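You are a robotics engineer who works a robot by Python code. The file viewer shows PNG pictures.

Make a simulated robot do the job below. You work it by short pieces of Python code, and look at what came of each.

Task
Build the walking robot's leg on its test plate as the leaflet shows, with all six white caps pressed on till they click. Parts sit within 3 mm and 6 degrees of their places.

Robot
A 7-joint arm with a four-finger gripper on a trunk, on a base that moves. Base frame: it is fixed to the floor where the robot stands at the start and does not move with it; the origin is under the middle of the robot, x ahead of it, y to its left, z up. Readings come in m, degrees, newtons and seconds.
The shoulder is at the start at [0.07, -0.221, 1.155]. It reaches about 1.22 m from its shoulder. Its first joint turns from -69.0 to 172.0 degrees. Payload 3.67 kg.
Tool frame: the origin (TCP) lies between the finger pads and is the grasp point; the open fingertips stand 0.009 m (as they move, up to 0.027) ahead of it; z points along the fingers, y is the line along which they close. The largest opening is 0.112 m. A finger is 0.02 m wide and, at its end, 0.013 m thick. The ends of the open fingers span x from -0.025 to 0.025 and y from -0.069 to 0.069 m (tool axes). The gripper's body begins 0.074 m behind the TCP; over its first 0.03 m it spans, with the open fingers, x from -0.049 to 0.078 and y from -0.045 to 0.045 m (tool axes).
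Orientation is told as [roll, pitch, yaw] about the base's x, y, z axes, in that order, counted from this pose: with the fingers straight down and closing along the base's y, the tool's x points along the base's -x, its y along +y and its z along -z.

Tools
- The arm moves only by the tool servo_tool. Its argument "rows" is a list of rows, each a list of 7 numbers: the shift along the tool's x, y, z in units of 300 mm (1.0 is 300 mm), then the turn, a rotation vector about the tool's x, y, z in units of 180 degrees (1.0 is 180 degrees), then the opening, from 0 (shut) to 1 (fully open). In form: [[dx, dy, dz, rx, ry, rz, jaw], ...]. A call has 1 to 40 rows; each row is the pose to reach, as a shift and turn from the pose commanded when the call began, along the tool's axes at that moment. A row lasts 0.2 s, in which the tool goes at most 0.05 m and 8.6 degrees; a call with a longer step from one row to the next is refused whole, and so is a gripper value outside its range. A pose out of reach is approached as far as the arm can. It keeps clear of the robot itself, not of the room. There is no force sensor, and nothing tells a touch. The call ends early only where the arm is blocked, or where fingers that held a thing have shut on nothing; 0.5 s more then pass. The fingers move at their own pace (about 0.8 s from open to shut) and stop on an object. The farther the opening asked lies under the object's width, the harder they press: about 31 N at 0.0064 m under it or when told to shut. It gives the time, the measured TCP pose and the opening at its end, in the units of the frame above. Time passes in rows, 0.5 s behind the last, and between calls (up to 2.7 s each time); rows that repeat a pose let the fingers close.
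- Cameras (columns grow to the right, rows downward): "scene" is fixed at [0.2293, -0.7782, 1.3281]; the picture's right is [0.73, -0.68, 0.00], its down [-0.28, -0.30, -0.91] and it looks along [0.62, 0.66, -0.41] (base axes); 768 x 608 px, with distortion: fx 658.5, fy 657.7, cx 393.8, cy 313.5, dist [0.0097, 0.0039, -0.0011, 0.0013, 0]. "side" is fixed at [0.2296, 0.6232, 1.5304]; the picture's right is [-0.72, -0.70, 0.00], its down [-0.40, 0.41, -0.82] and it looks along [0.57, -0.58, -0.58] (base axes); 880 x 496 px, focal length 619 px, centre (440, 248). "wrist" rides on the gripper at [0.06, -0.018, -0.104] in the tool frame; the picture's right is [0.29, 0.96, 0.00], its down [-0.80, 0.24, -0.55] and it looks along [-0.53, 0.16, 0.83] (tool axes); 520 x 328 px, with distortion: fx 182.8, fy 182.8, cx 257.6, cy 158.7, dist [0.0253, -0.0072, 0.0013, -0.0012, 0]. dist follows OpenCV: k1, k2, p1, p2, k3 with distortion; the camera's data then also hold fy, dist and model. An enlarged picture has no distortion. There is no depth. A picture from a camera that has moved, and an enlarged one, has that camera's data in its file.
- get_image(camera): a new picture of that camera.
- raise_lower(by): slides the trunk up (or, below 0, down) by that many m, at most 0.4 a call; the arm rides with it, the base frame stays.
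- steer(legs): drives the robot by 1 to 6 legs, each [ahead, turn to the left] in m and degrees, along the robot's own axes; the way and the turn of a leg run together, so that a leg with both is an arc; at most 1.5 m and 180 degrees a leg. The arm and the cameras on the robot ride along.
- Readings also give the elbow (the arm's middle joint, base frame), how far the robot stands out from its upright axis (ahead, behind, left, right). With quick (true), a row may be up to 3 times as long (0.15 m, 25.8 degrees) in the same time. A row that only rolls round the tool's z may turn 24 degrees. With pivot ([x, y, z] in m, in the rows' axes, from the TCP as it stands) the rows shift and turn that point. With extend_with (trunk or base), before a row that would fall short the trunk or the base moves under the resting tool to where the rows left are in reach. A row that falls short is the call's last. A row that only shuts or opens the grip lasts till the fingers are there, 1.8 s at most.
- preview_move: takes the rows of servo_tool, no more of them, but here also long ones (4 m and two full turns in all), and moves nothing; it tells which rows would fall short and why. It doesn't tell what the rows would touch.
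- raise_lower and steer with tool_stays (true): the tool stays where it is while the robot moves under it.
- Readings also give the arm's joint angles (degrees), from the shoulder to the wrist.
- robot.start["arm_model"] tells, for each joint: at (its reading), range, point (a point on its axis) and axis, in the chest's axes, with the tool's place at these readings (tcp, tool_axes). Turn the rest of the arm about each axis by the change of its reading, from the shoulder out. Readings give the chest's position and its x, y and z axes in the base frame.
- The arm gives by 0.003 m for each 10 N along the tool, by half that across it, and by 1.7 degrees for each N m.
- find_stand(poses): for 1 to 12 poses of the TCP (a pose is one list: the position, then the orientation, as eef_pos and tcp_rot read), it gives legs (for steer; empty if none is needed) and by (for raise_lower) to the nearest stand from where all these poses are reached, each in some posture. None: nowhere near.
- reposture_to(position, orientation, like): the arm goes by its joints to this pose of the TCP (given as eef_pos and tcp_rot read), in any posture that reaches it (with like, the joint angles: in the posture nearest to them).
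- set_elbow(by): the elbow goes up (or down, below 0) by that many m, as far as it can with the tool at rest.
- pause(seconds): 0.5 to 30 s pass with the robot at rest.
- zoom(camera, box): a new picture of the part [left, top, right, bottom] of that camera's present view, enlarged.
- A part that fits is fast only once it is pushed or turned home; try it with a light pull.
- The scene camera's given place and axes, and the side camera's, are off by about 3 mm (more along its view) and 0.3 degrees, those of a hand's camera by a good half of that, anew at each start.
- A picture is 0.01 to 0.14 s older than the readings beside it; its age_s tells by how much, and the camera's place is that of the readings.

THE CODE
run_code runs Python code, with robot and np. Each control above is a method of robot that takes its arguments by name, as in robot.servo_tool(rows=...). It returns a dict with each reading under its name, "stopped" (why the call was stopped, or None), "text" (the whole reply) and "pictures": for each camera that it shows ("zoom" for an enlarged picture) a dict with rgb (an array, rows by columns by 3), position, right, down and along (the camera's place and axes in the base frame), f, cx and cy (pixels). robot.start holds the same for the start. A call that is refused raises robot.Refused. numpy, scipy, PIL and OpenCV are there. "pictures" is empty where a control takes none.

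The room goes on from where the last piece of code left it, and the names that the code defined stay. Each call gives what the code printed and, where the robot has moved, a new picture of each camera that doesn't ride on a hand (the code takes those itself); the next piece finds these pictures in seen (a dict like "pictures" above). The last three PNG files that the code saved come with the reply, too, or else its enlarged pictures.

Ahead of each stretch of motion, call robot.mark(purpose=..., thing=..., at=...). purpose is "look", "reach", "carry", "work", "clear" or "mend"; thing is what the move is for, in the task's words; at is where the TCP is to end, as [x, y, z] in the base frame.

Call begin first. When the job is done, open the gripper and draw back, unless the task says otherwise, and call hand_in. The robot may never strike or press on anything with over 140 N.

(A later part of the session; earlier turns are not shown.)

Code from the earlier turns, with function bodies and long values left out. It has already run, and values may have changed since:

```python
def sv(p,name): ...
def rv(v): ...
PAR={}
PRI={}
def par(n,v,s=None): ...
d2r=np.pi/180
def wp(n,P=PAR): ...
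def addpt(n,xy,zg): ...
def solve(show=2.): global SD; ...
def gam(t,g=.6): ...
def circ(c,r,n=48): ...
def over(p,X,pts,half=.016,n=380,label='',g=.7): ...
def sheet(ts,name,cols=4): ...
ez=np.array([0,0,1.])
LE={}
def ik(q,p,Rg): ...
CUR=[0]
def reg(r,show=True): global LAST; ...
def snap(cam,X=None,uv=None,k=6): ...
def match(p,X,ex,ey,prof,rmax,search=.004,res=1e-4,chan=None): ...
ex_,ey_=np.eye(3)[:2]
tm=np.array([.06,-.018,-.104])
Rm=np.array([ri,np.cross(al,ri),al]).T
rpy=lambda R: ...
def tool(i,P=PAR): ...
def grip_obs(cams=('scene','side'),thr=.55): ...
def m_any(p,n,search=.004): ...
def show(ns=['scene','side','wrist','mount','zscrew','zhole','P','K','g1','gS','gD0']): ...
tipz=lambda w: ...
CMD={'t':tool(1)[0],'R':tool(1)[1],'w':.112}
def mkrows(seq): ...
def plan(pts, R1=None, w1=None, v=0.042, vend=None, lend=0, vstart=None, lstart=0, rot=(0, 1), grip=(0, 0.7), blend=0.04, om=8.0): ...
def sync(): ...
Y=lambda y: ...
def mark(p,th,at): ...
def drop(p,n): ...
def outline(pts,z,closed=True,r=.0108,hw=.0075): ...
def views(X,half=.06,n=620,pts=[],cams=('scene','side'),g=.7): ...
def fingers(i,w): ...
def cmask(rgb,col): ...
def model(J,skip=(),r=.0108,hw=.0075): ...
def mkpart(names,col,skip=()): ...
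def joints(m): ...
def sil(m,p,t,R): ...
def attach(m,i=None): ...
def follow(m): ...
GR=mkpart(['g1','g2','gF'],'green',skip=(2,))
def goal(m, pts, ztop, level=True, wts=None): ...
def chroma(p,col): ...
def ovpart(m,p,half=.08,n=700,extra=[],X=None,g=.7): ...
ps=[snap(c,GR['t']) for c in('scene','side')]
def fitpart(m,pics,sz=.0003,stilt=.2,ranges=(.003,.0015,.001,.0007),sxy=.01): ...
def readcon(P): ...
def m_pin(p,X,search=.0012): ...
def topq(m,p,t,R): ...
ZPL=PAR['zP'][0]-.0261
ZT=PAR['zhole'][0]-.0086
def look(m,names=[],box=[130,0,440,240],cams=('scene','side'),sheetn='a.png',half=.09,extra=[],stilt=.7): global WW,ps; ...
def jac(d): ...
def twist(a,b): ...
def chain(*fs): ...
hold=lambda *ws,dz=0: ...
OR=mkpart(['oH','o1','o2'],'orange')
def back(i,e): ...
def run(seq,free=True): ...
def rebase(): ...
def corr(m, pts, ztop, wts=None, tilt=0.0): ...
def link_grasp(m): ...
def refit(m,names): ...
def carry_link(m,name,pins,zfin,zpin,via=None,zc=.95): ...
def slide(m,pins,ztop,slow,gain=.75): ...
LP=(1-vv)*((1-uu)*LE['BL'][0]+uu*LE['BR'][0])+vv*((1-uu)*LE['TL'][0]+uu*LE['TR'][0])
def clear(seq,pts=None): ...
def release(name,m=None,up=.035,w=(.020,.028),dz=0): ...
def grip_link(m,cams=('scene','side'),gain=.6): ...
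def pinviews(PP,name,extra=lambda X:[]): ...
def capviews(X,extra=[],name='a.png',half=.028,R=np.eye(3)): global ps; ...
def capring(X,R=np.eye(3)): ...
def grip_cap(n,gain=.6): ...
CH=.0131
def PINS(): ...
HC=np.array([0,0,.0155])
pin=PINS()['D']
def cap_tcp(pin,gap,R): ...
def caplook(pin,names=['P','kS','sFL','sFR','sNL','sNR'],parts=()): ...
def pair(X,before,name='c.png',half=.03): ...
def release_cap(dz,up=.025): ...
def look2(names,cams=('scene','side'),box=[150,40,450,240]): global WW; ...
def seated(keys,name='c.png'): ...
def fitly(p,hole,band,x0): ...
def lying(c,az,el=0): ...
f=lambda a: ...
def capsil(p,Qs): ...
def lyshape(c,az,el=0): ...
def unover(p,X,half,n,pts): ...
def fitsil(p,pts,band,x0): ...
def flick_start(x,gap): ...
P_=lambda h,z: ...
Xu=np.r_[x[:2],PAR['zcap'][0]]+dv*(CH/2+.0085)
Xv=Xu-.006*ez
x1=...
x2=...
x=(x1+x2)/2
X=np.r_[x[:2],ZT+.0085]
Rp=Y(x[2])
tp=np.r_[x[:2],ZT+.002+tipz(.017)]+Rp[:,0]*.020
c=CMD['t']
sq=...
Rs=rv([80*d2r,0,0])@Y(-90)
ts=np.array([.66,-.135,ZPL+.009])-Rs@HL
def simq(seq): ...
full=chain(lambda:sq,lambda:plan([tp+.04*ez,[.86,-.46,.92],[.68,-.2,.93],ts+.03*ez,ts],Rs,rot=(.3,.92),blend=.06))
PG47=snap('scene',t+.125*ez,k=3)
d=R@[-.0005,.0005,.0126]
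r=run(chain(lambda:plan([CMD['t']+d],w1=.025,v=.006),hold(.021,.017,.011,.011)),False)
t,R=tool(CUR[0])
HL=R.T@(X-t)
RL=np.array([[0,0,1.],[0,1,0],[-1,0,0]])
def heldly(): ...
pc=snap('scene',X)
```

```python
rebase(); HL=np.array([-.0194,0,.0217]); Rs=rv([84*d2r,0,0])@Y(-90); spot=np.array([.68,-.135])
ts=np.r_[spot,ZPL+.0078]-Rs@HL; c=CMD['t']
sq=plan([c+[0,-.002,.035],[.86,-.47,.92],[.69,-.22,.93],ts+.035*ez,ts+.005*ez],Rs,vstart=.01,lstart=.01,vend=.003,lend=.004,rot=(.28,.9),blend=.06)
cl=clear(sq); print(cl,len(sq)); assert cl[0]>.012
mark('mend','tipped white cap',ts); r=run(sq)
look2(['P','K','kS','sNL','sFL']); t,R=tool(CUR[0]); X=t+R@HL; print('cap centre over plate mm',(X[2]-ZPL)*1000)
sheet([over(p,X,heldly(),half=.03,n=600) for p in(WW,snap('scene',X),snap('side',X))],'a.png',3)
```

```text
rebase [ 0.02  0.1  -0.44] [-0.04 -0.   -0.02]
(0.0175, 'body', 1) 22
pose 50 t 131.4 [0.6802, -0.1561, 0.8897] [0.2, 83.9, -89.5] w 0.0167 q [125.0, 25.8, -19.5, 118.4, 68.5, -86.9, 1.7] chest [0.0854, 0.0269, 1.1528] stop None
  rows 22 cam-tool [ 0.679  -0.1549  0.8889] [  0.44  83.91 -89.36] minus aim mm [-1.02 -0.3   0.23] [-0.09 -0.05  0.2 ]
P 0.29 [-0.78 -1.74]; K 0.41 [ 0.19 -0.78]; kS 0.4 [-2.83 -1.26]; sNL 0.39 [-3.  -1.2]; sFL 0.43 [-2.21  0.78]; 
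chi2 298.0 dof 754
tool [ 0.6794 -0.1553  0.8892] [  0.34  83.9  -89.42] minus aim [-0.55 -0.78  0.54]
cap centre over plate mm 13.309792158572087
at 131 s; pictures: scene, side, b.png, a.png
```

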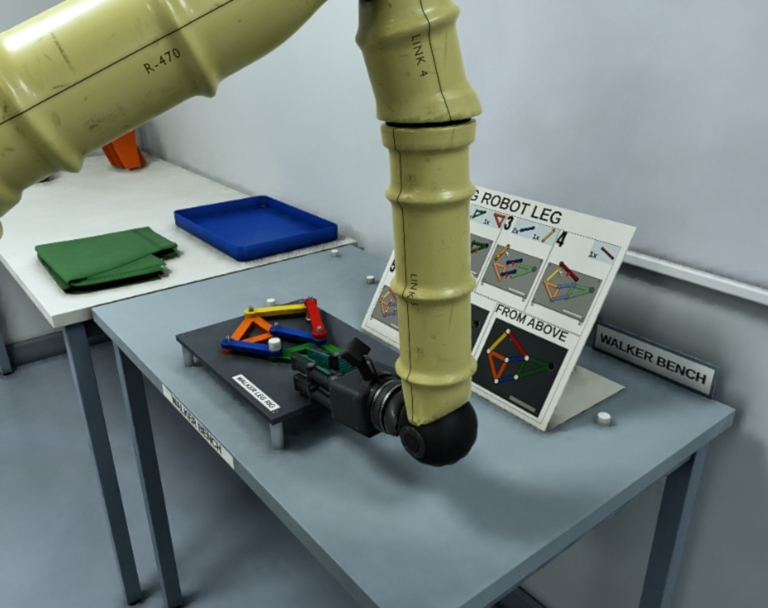

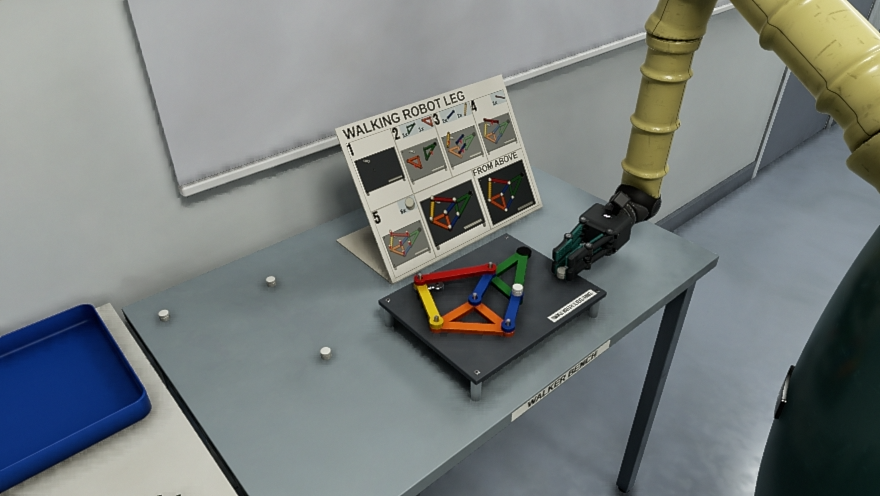

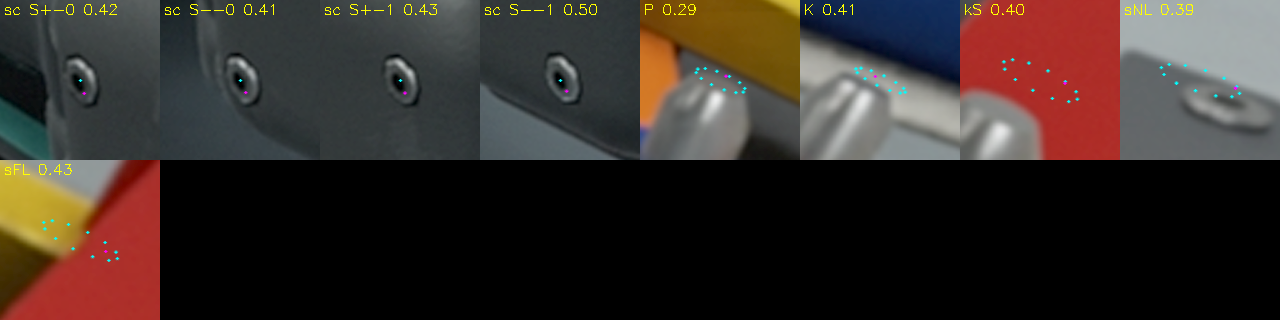

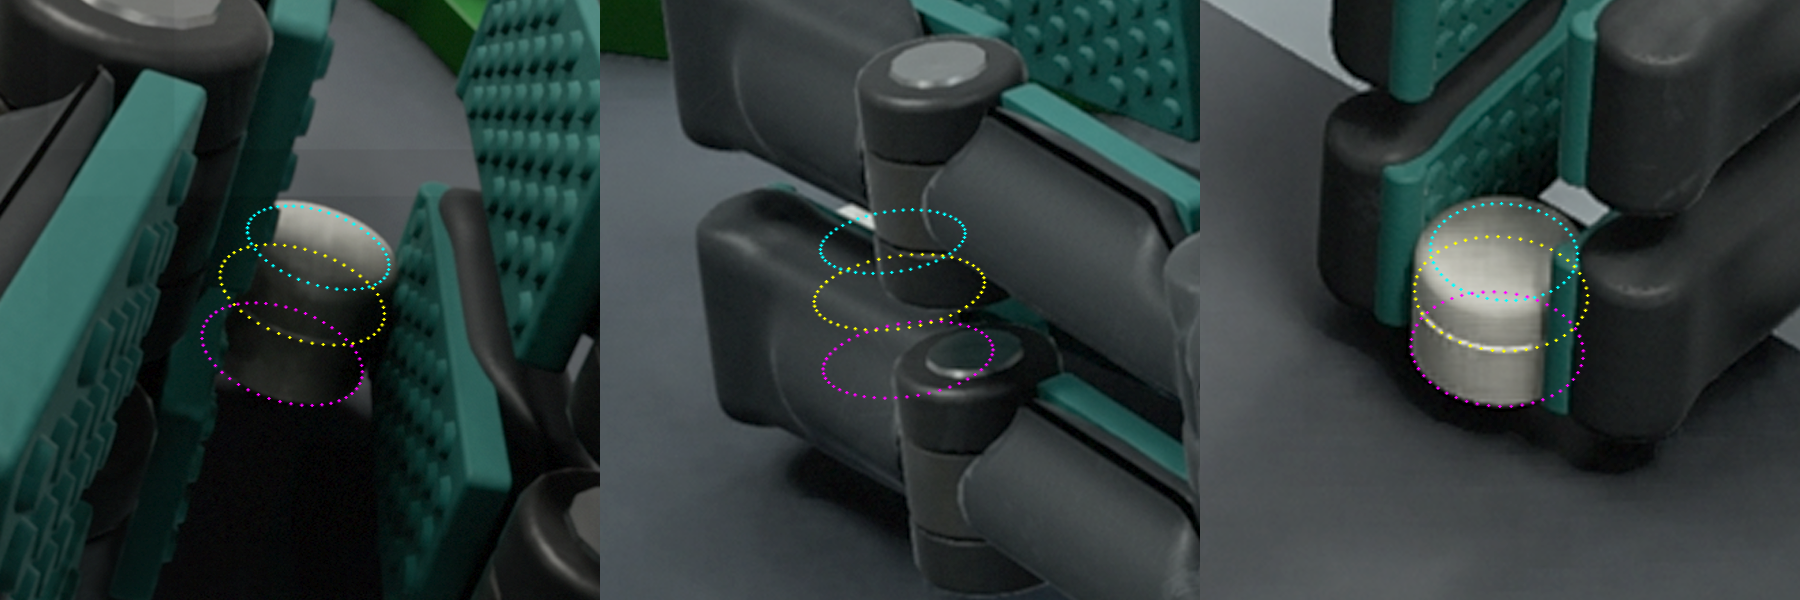

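```python
c=CMD['t'].copy(); cp=X[:2]+[0,-.0005]; zc=ZPL+.0025+tipz(.013)
sq=chain(lambda:plan([c-.0053*ez],v=.003),hold(.019,.028,.032),lambda:plan([c+.022*ez,[*cp,.93],[*cp,zc+.017]],Y(-50),.032,vstart=.01,lstart=.008,vend=.006,lend=.004,rot=(.2,.85),blend=.015))
r=run(sq)
addpt('cF2',cp,'zcap2'); par('zcap2',ZPL+.0133,.0003); 
def m_cap(p,X,search=.004): return match(p,X,ex_,ey_,lambda r:r<.008,.0095,search)
look2(['sNR','sFR']); capviews(wp('cF2')); print([ (round(m[1],2),((m[2]-wp('cF2'))*1000).round(1)) for m in [m_cap(p,wp('cF2')) for p in ps]])
```

```text
pose 51 t 137.9 [0.6791, -0.1355, 0.9002] [0.1, 0.0, -50.0] w 0.0319 q [145.9, -6.9, -10.5, 130.5, 35.6, -20.3, 21.8] chest [0.0853, 0.0275, 1.1535] stop None
  rows 20 cam-tool [ 0.6781 -0.1348  0.9007] [  0.02   0.13 -49.99] minus aim mm [-1.23  1.52  0.61] [0.11 0.07 0.01]
sNR 0.83 [-0.21  0.62]; sFR 0.43 [-0.    1.14]; 
code9:72: RuntimeWarning: invalid value encountered in sqrt
  SD=un(np.sqrt(np.diag(np.linalg.pinv(r.jac.T@r.jac))))
chi2 302.4 dof 768
tool [ 0.6784 -0.1353  0.901 ] [  0.03   0.11 -49.99] minus aim [-0.94  1.02  0.95]
[(0.86, array([ 0.2, -0.1,  0. ])), (0.26, array([-4.,  2.,  0.])), (0.81, array([0.1, 0. , 0. ]))]
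at 138 s; pictures: scene, side, b.png, a.png
```

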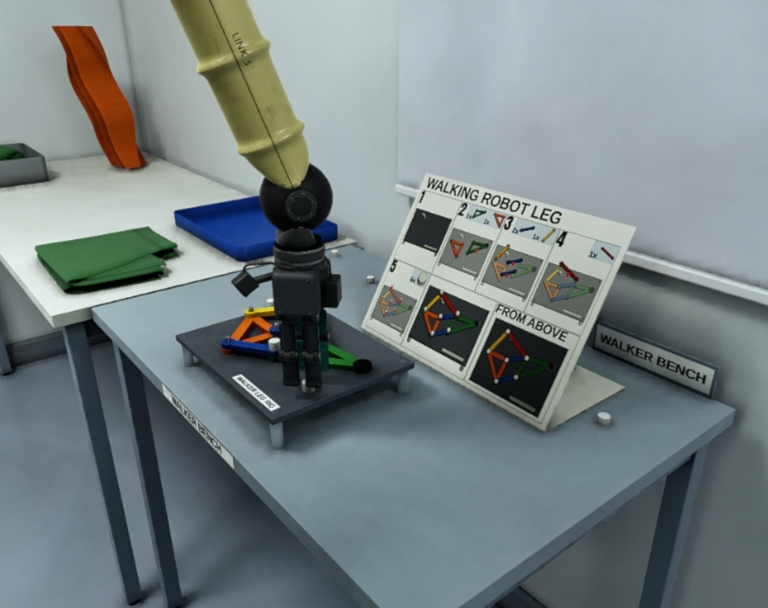

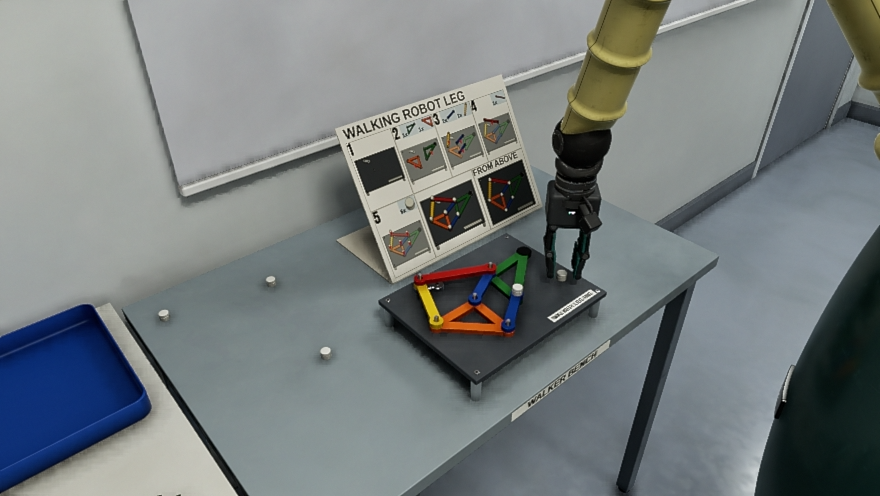

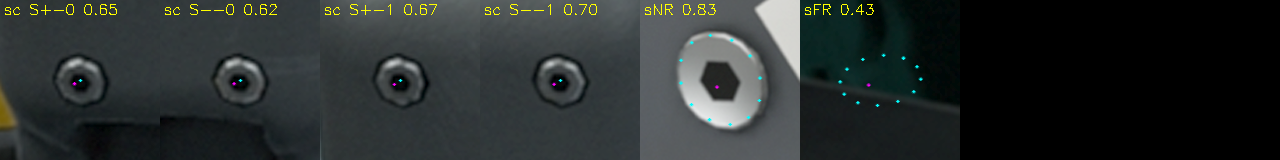

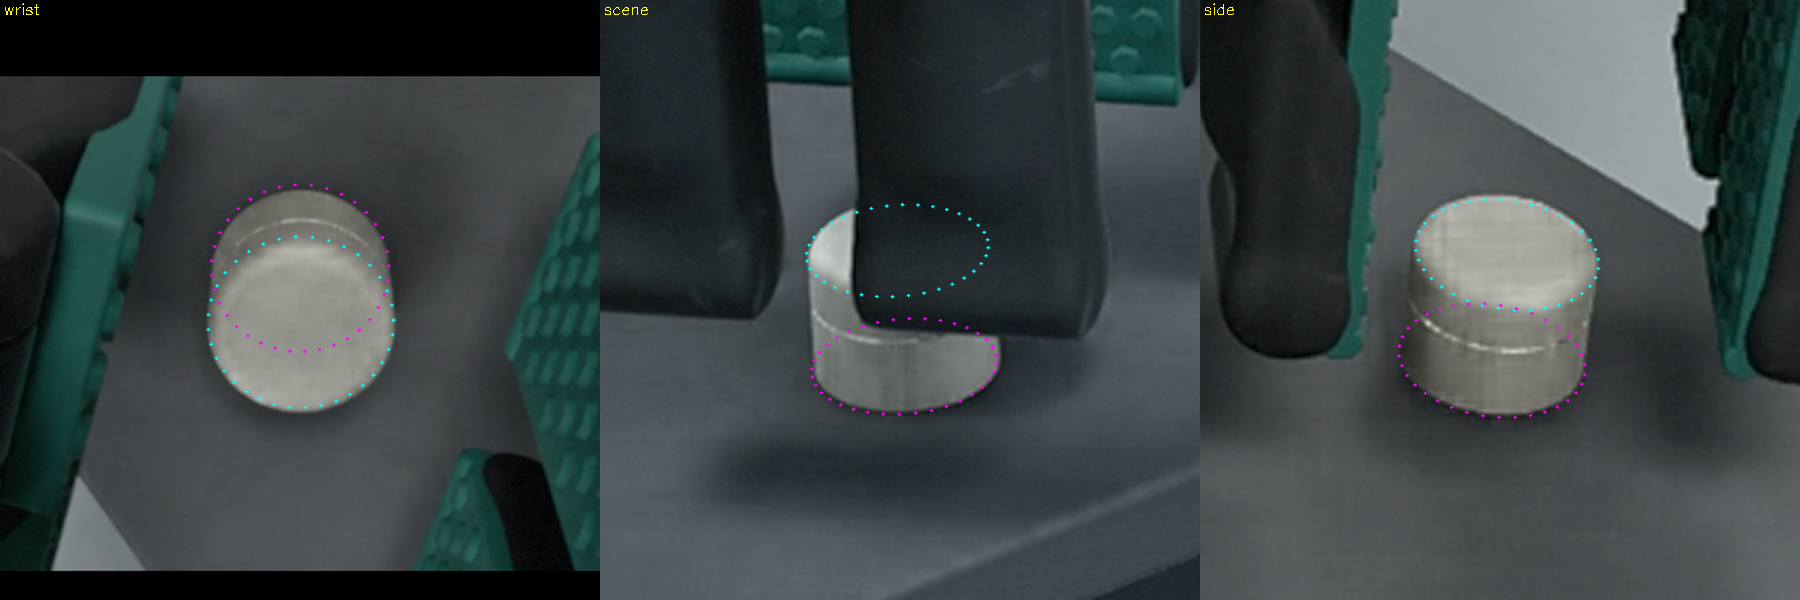

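```python
cF2=PAR.pop('cF2'); PAR.pop('zcap2'); PRI.pop('zcap2')
def grip_at(xy,z,ztop,gain=.5):
    global HC
    d=np.r_[xy,z]-tool(CUR[0])[0]; assert np.linalg.norm(d[:2])<.004; d[:2]*=gain
    r=run(chain(lambda:plan([CMD['t']+d],w1=.022,v=.008 if abs(d[2])>.008 else .003,grip=(.3,1)),hold(.014,.006,.006)),False)
    grip_obs(thr=.5); solve(3); t,R=tool(CUR[0]); HC=np.array([0,0,t[2]-ztop-.0003]); print('HC',HC); assert .0115<r['width']<.0155
mark('reach','white cap',[*cF2,zc]); grip_at(cF2,zc,ZPL+.0133)
def carry_cap(k,yaw,via=None,zc=.94,rot=(.12,.85)):
    global pin
    rebase(); pin=PINS()[k]; Rg=Y(yaw); c=CMD['t']; th=cap_tcp(pin,.0028,Rg); mark('carry','white cap',cap_tcp(pin,-.008,Rg))
    sq=plan((via or [[c[0],c[1],zc-.003]])+[[th[0],th[1],zc+.003],th],Rg,vstart=.012,lstart=.01,vend=.002,lend=.004,rot=rot,blend=.04)
    cl=clear(sq); print(cl); assert cl[0]>.012; run(sq)
carry_cap('P',-50,zc=.937); caplook(pin,parts=(GR,OR))
```

```text
pose 52 t 140.0 [0.6802, -0.1369, 0.8828] [0.0, 0.0, -50.0] w 0.013 q [144.0, -5.7, -9.9, 130.3, 35.8, -17.8, 21.3] chest [0.0855, 0.0285, 1.1541] stop None
  rows 6 cam-tool [ 0.6807 -0.136   0.8836] [  0.02  -0.14 -50.01] minus aim mm [0.81 0.82 1.53] [-0.09 -0.11 -0.01]
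chi2 307.6 dof 784
HC [0.    0.    0.015]
rebase [-0.45 -0.01  0.36] [0.02 0.02 0.04]
(0.1688, 'fing', 10)
pose 53 t 142.5 [0.7393, 0.0277, 0.9118] [0.0, 0.0, -50.0] w 0.013 q [144.4, -13.9, 2.6, 117.6, 21.5, -27.2, 51.6] chest [0.0856, 0.0262, 1.1542] stop None
  rows 11 cam-tool [0.7387 0.0268 0.911 ] [ -0.    -0.05 -49.93] minus aim mm [-0.4   1.12 -0.28] [-0.04 -0.03  0.07]
P 0.39 [0.5 3. ]; kS 0.32 [-2.69  2.2 ]; sFL 0.93 [-1.29 -0.48]; sFR 0.42 [-0.03 -1.78]; 
chi2 310.5 dof 800
tool [0.7392 0.0271 0.9118] [ -0.01  -0.03 -49.96] minus aim [0.15 1.4  0.47] [-0.04 -0.01  0.04]
fit green [-0.23  0.45  0.01] [-0.    0.   -0.34] [('wrist', 85, 0.1, -0.1)]
fit orange [-0.03 -0.03  0.01] [ 0.   -0.    0.04] [('wrist', 181, 0.19, -0.19)]
cap bottom - pin top mm [0.15 1.39 3.27]
at 143 s; pictures: scene, side, b.png, a.png
```

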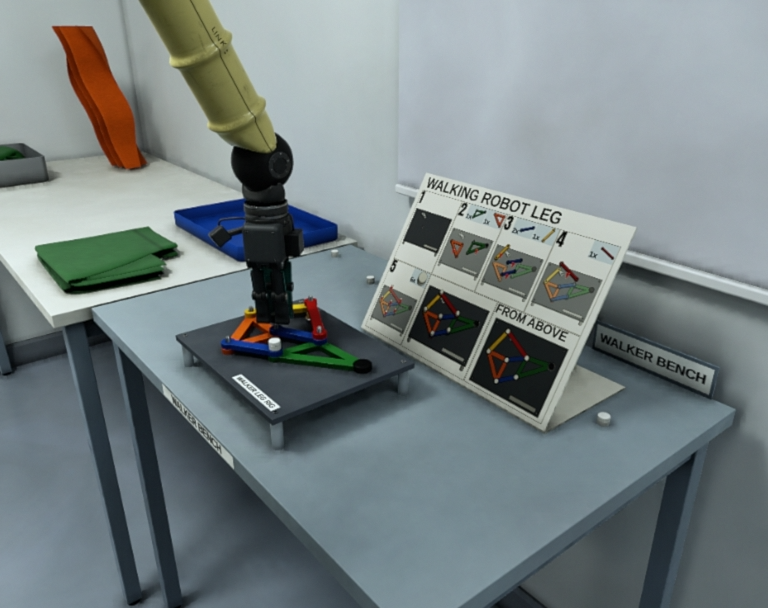

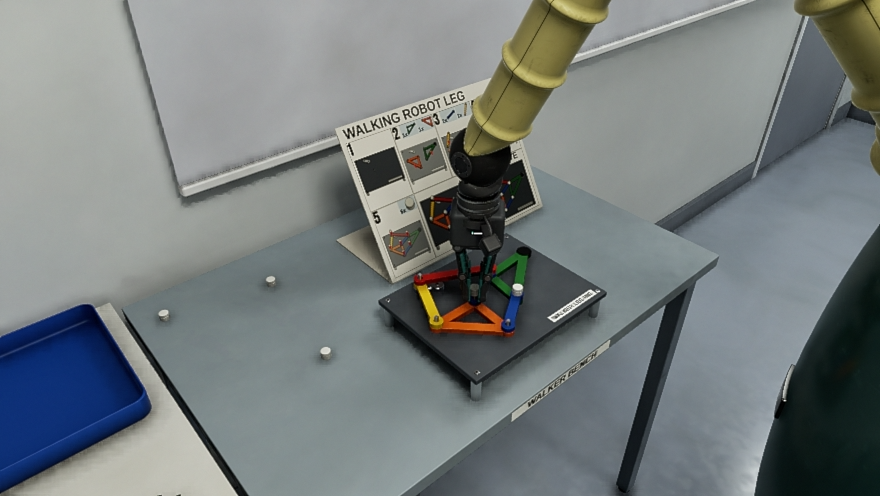

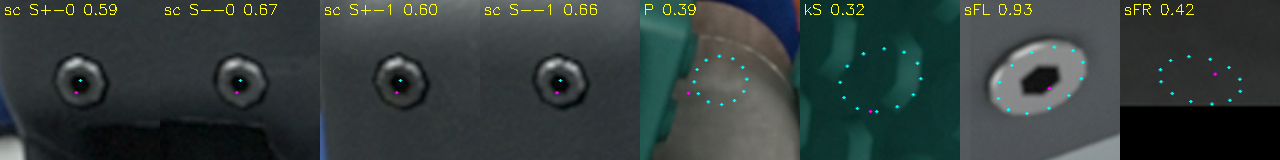

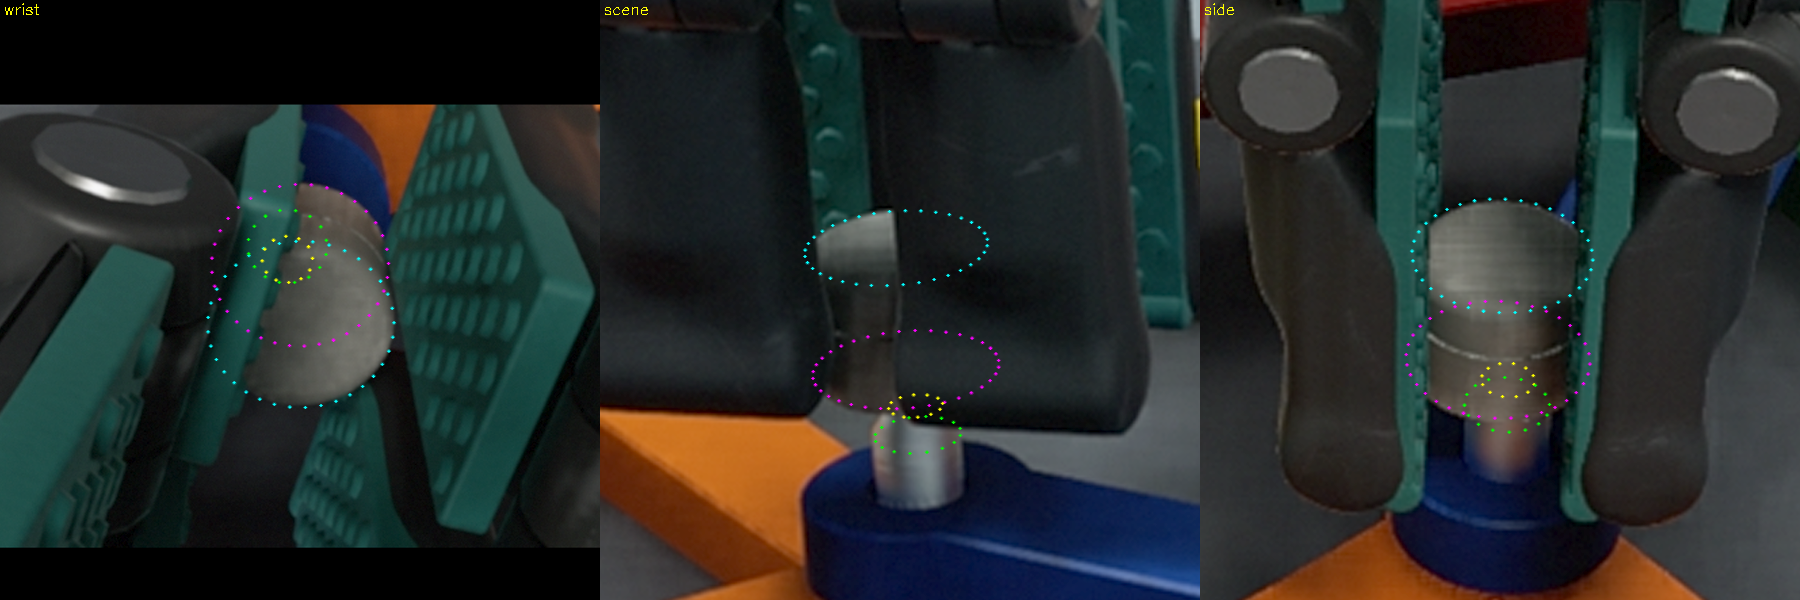

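```python
def press(gain=.55,over_=.0065):
    t,R=tool(CUR[0]); e=t+R@HC-CH*ez-pin; assert np.linalg.norm(e[:2])<.002
    c=CMD['t']; xy=c[:2]-gain*e[:2]; mark('work','white cap',cap_tcp(pin,-.008,CMD['R']))
    return run(chain(lambda:[(np.r_[xy,c[2]-.001],CMD['R'],CMD['w'])],lambda:plan([np.r_[xy,c[2]-e[2]-.008-over_]],v=.0035)),False)
r=press(); caplook(pin,names=['sFL'])
```

```text
pose 54 t 143.9 [0.7387, 0.0251, 0.9016] [0.1, 0.0, -50.0] w 0.013 q [143.2, -13.7, 2.5, 117.5, 21.6, -26.1, 51.4] chest [0.0841, 0.028, 1.1553] stop None
  rows 6 cam-tool [0.7382 0.0251 0.9019] [  0.18  -0.16 -50.08] minus aim mm [-0.82  0.12  8.37] [-0.01 -0.23 -0.08]
sFL 0.92 [ 0.38 -0.65]; 
chi2 320.5 dof 816
tool [0.7388 0.0256 0.9017] [  0.07  -0.03 -49.97] minus aim [-0.15  0.62  8.16] [ 0.02 -0.07  0.03]
cap bottom - pin top mm [-0.21 -0.13 -6.8 ]
at 144 s; pictures: scene, side, b.png, a.png
```

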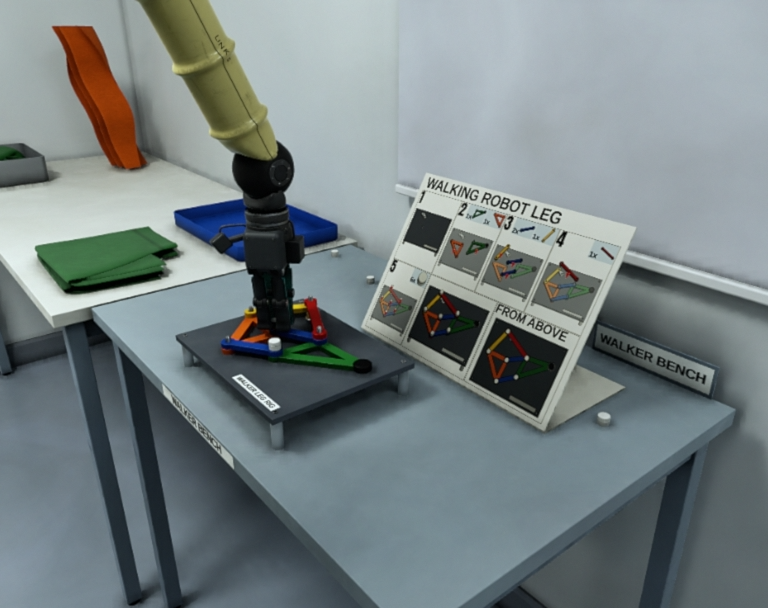

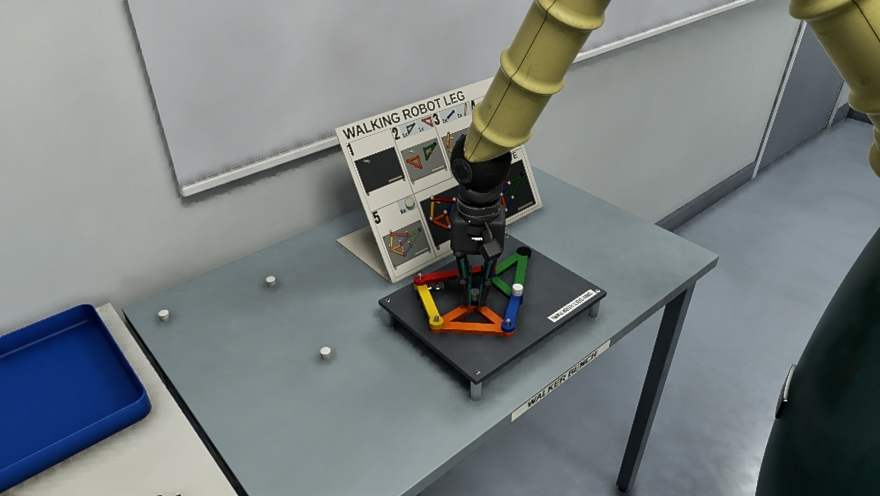

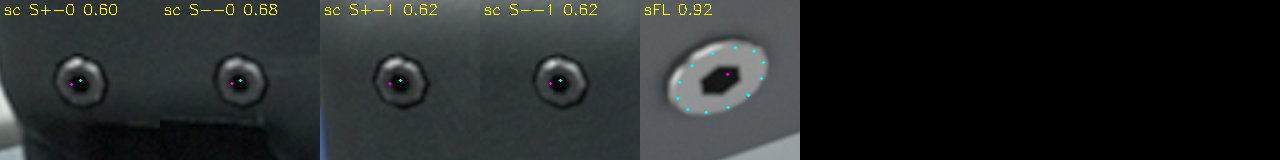

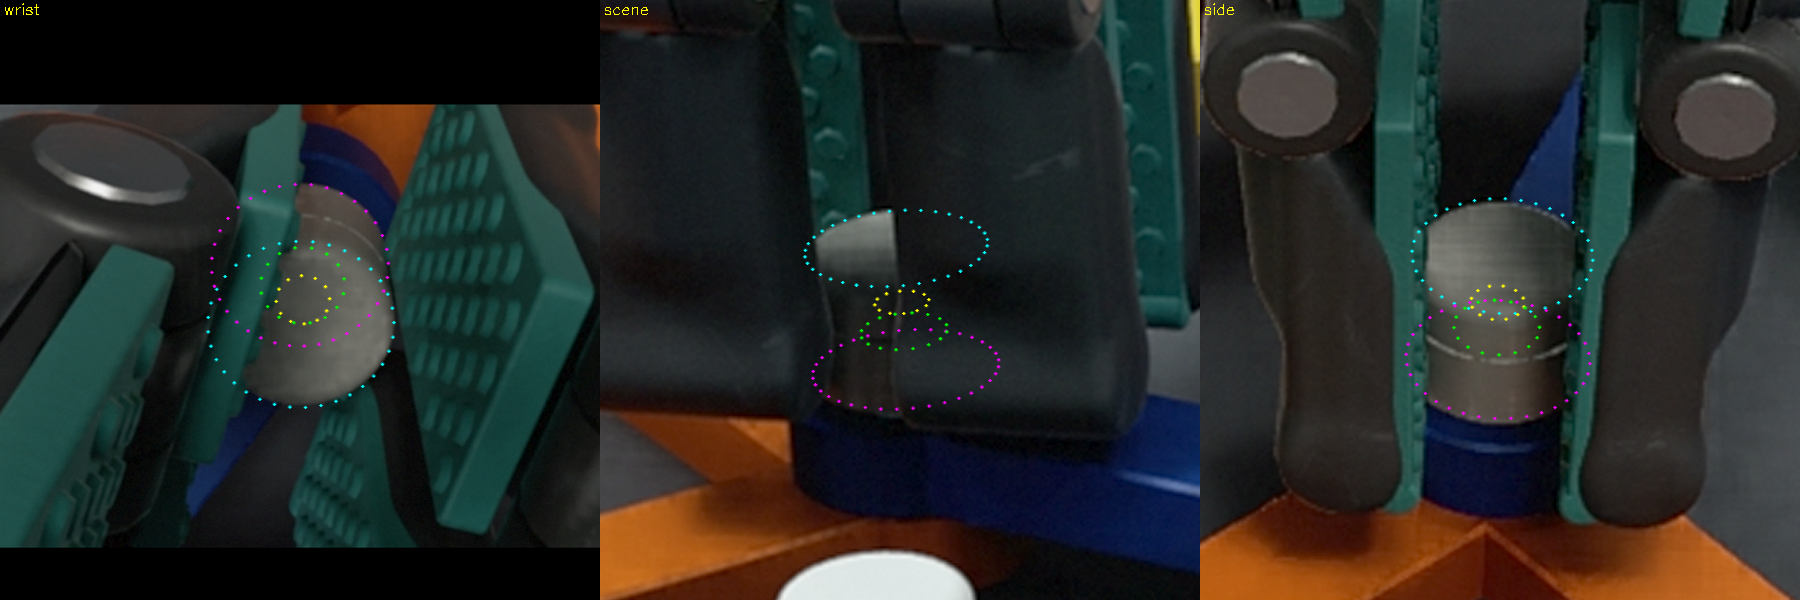

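```python
def pull(parts=(),up=.002):
    global Z0
    bef=[snap(c,pin) for c in('scene','side')]
    zb=[joints(fitpart(dict(m),[snap(c,m['t']) for c in('scene','side')],sz=.003,stilt=2))[:,2] for m in parts]
    Z0=tool(CUR[0])[0][2]; c=CMD['t']; r=run(plan([[c[0],c[1],Z0+up]],v=.004),False)
    grip_obs(thr=.5); solve(3); print('hand lift mm',(tool(CUR[0])[0][2]-Z0)*1000); pair(pin,bef)
    for m,z in zip(parts,zb):
        mm=fitpart(dict(m),[snap(c,m['t']) for c in('scene','side')],sz=.003,stilt=2); print('part lift mm',((joints(mm)[:,2]-z)*1000).round(2))
pull(up=.0018)
```

```text
pose 55 t 144.9 [0.7389, 0.025, 0.9016] [-0.1, 0.0, -49.9] w 0.013 q [143.4, -13.7, 2.5, 117.6, 21.6, -26.4, 51.3] chest [0.0853, 0.0278, 1.154] stop None
  rows 3 cam-tool [0.739  0.0265 0.9016] [ -0.12   0.   -49.85] minus aim mm [ 0.04  1.52 -1.85] [-0.08  0.09  0.15]
chi2 322.6 dof 830
hand lift mm -0.17513069293573214
at 145 s; pictures: scene, side, c.png
```

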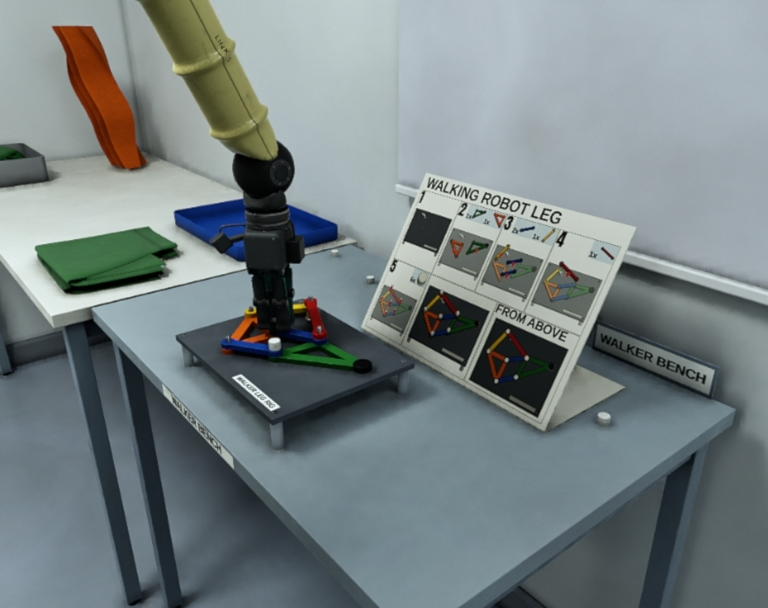

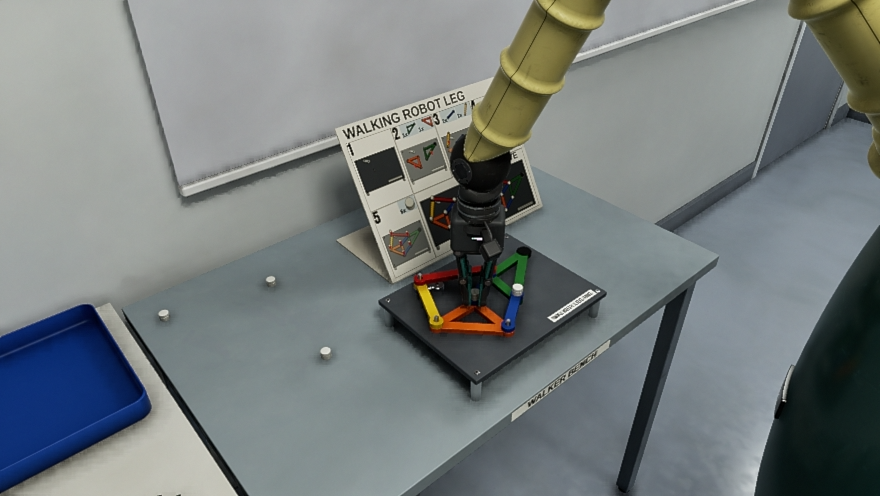

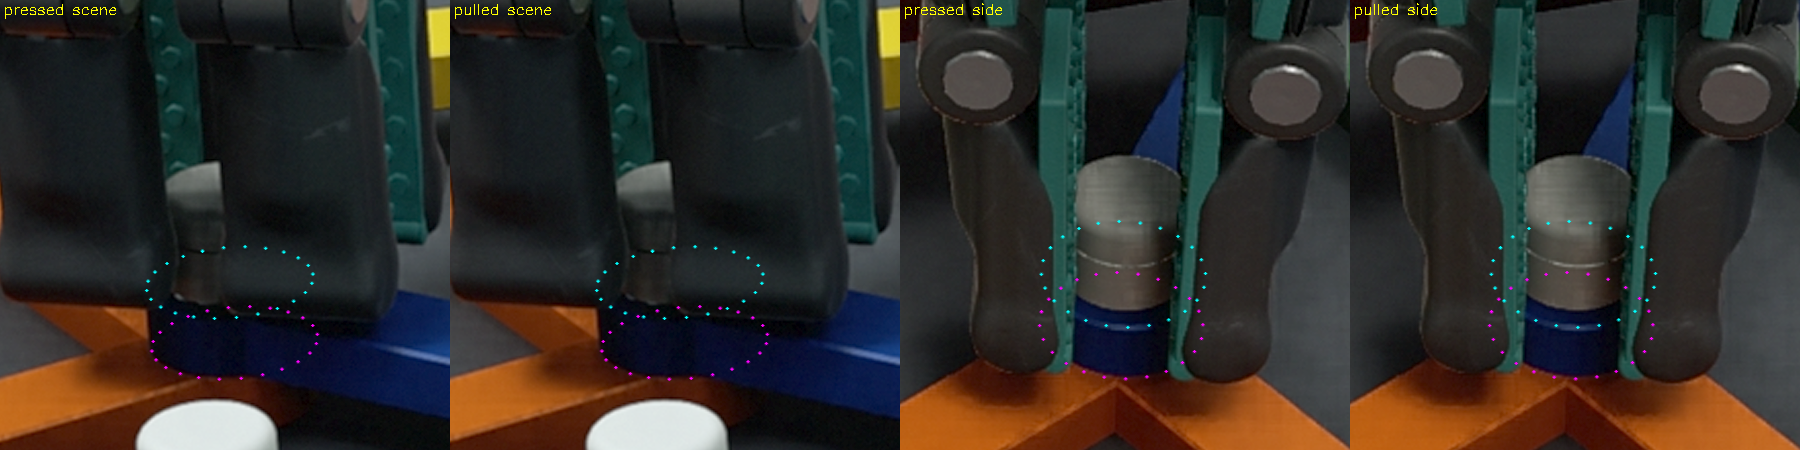

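```python
def boxpts(lo,hi,step=.003,edges=True):
    ax=[np.linspace(a,b,max(2,int((b-a)/step)+1)) for a,b in zip(lo,hi)]; G=np.array(np.meshgrid(*ax)).reshape(3,-1).T
    k=(np.isclose(G,lo)|np.isclose(G,hi)).sum(1); return G[k>=(2 if edges else 1)]
BX={'body':([-.028,-.040,-.138],[.028,.040,-.079]),'box':([-.049,-.022,-.132],[-.028,.022,-.088])}
CAMB=([-.014,-.014,-.027],[.014,.014,.002])
wire=[boxpts(*BX['body']),boxpts(*BX['box']),boxpts(*CAMB)@Rm.T+tm,np.vstack([circ([0,0,z],.036) for z in(-.14,-.17)]),np.vstack([circ([0,0,0],.048)@Rr+[0,0,-.2215] for Rr in(np.eye(3),rv([np.pi/2,0,0]),rv([0,np.pi/2,0]))])]
t,R=tool(CUR[0]); pp=[snap('scene',t+.14*ez,k=3),snap('side',t+.14*ez,k=3),PG47]; tl=[]
for p in pp:
    t,R=tool(p['pose']); tl.append(over(p,t+.15*ez,[q@R.T+t for q in wire],half=.125,n=800,g=.55))
sheet(tl,'a.png',3)
```

```text
at 145 s; pictures: none, as the robot has not moved
```

View /workdir/runs/start0/a.png

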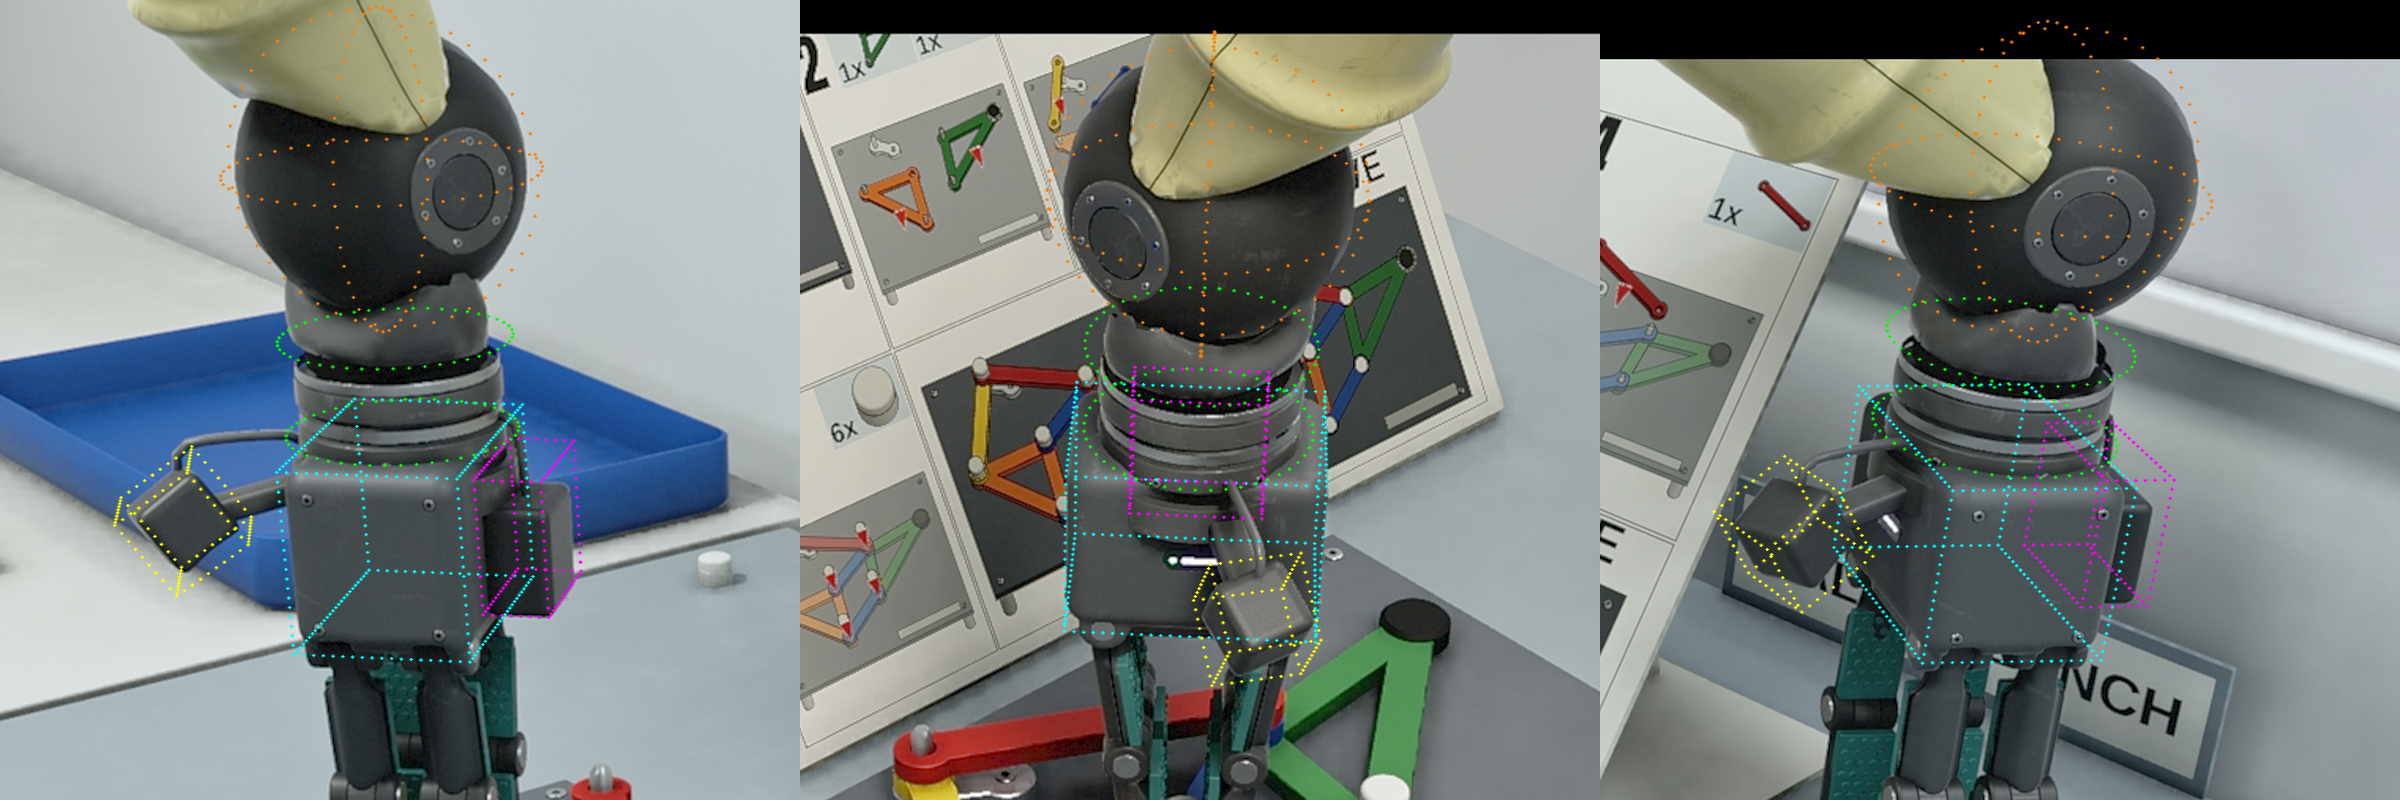

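```python
pa,pb=snap('scene',LE['TR'][0]),snap('side',LE['TR'][0])
edge=LE['BR'][0]+np.linspace(0,1,100)[:,None]*(LE['TR'][0]-LE['BR'][0])
sheet([over(p,LE['TR'][0],[edge],half=.02,n=600) for p in(pa,pb)],'a.png',2)
def clear2(t,R,w,pts):
    q=(pts-t)@R; bd=lambda q,lo,hi:np.linalg.norm(np.maximum(0,np.maximum(np.array(lo)-q,q-np.array(hi))),axis=1).min()
    D={'body':bd(q,[-.028,-.041,-.139],[.028,.041,-.074]),'box':bd(q,[-.049,-.022,-.124],[0,.022,-.086]),'cam':bd((q-tm)@Rm,*CAMB),
       'fing':bd(q,[-.027,-w/2-.021,-.075],[.027,w/2+.021,-.015]),'tip':bd(q,[-.025,-w/2-.014,-.015],[.025,w/2+.014,.027]),
       'neck':bd(np.c_[np.hypot(q[:,0],q[:,1]),q[:,2]],[0,-.19],[.034,-.139]),'ball':np.linalg.norm(q-[0,0,-.2215],axis=1).min()-.045}
    k=min(D,key=D.get); return round(D[k]*1000,1),k
nl=np.cross(LE['TR'][0]-LE['BR'][0],LE['BL'][0]-LE['BR'][0]); nl/=np.linalg.norm(nl); nl*=np.sign(nl[0])
foot=np.array([.897,-.3773,.803])+np.linspace(0,1,40)[:,None]*np.array([.19,-.0147,0])
LP2=LP[LP[:,1]<-.3]; LP2=np.vstack([LP2,LP2+.004*nl,foot])
E=np.r_[PAR['cE'],ZT+.003]
for yaw in range(-110,121,10):
    row=[]
    for ox,tilt in((0,0),(.019,0),(-.019,0),(.019,4),(-.019,-4)):
        R=Y(yaw)@rv([0,tilt*d2r,0]); t=E+abs(np.sin(tilt*d2r))*.04*ez-R@[ox,0,.0265]; row.append(clear2(t,R,.026,LP2))
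    print(yaw,[(float(a),b) for a,b in row])
```

```text
-110 [(0.0, 'body'), (0.0, 'cam'), (0.0, 'body'), (0.0, 'cam'), (-6.0, 'ball')]
-100 [(0.0, 'cam'), (0.0, 'cam'), (0.0, 'body'), (0.0, 'cam'), (-0.6, 'ball')]
-90 [(0.0, 'cam'), (0.0, 'cam'), (0.0, 'body'), (0.0, 'cam'), (0.0, 'body')]
-80 [(0.3, 'neck'), (0.2, 'cam'), (0.0, 'body'), (2.6, 'cam'), (0.0, 'body')]
-70 [(0.0, 'body'), (5.6, 'cam'), (0.0, 'body'), (7.6, 'cam'), (0.0, 'body')]
-60 [(0.0, 'body'), (11.1, 'cam'), (0.0, 'body'), (13.3, 'cam'), (0.0, 'body')]
-50 [(0.0, 'body'), (6.3, 'body'), (0.0, 'body'), (11.4, 'tip'), (0.0, 'body')]
-40 [(0.0, 'body'), (1.9, 'body'), (0.0, 'body'), (9.3, 'tip'), (0.0, 'body')]
-30 [(0.0, 'body'), (0.0, 'body'), (0.0, 'body'), (4.8, 'body'), (0.0, 'body')]
-20 [(0.0, 'body'), (0.0, 'body'), (0.0, 'body'), (0.0, 'body'), (0.0, 'body')]
-10 [(0.0, 'body'), (0.0, 'body'), (0.0, 'body'), (-4.9, 'ball'), (0.0, 'body')]
0 [(0.0, 'body'), (-0.9, 'ball'), (0.0, 'body'), (-10.6, 'ball'), (0.0, 'body')]
10 [(0.0, 'body'), (-2.9, 'ball'), (0.0, 'body'), (-15.5, 'ball'), (0.0, 'body')]
20 [(0.0, 'body'), (-4.2, 'ball'), (0.0, 'body'), (-18.9, 'ball'), (0.0, 'body')]
30 [(0.0, 'body'), (-4.8, 'ball'), (0.0, 'body'), (-20.0, 'ball'), (0.0, 'body')]
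40 [(0.0, 'body'), (-4.6, 'ball'), (0.0, 'body'), (-18.9, 'ball'), (3.2, 'body')]
50 [(0.0, 'body'), (-3.6, 'ball'), (0.0, 'box'), (-15.7, 'ball'), (4.0, 'box')]
60 [(0.0, 'body'), (-2.0, 'ball'), (0.0, 'box'), (-11.2, 'ball'), (4.9, 'box')]
70 [(0.0, 'body'), (0.0, 'body'), (0.0, 'box'), (-6.0, 'ball'), (6.7, 'box')]
80 [(0.0, 'box'), (0.0, 'body'), (1.8, 'box'), (-0.6, 'ball'), (9.6, 'box')]
90 [(0.0, 'box'), (0.0, 'body'), (3.3, 'box'), (0.0, 'body'), (12.8, 'box')]
100 [(0.0, 'box'), (0.0, 'body'), (1.8, 'box'), (0.0, 'body'), (11.6, 'box')]
110 [(0.0, 'body'), (0.0, 'body'), (0.0, 'box'), (0.0, 'body'), (8.8, 'box')]
120 [(0.0, 'body'), (0.0, 'body'), (0.0, 'box'), (0.0, 'body'), (5.3, 'box')]
at 145 s; pictures: a.png
```

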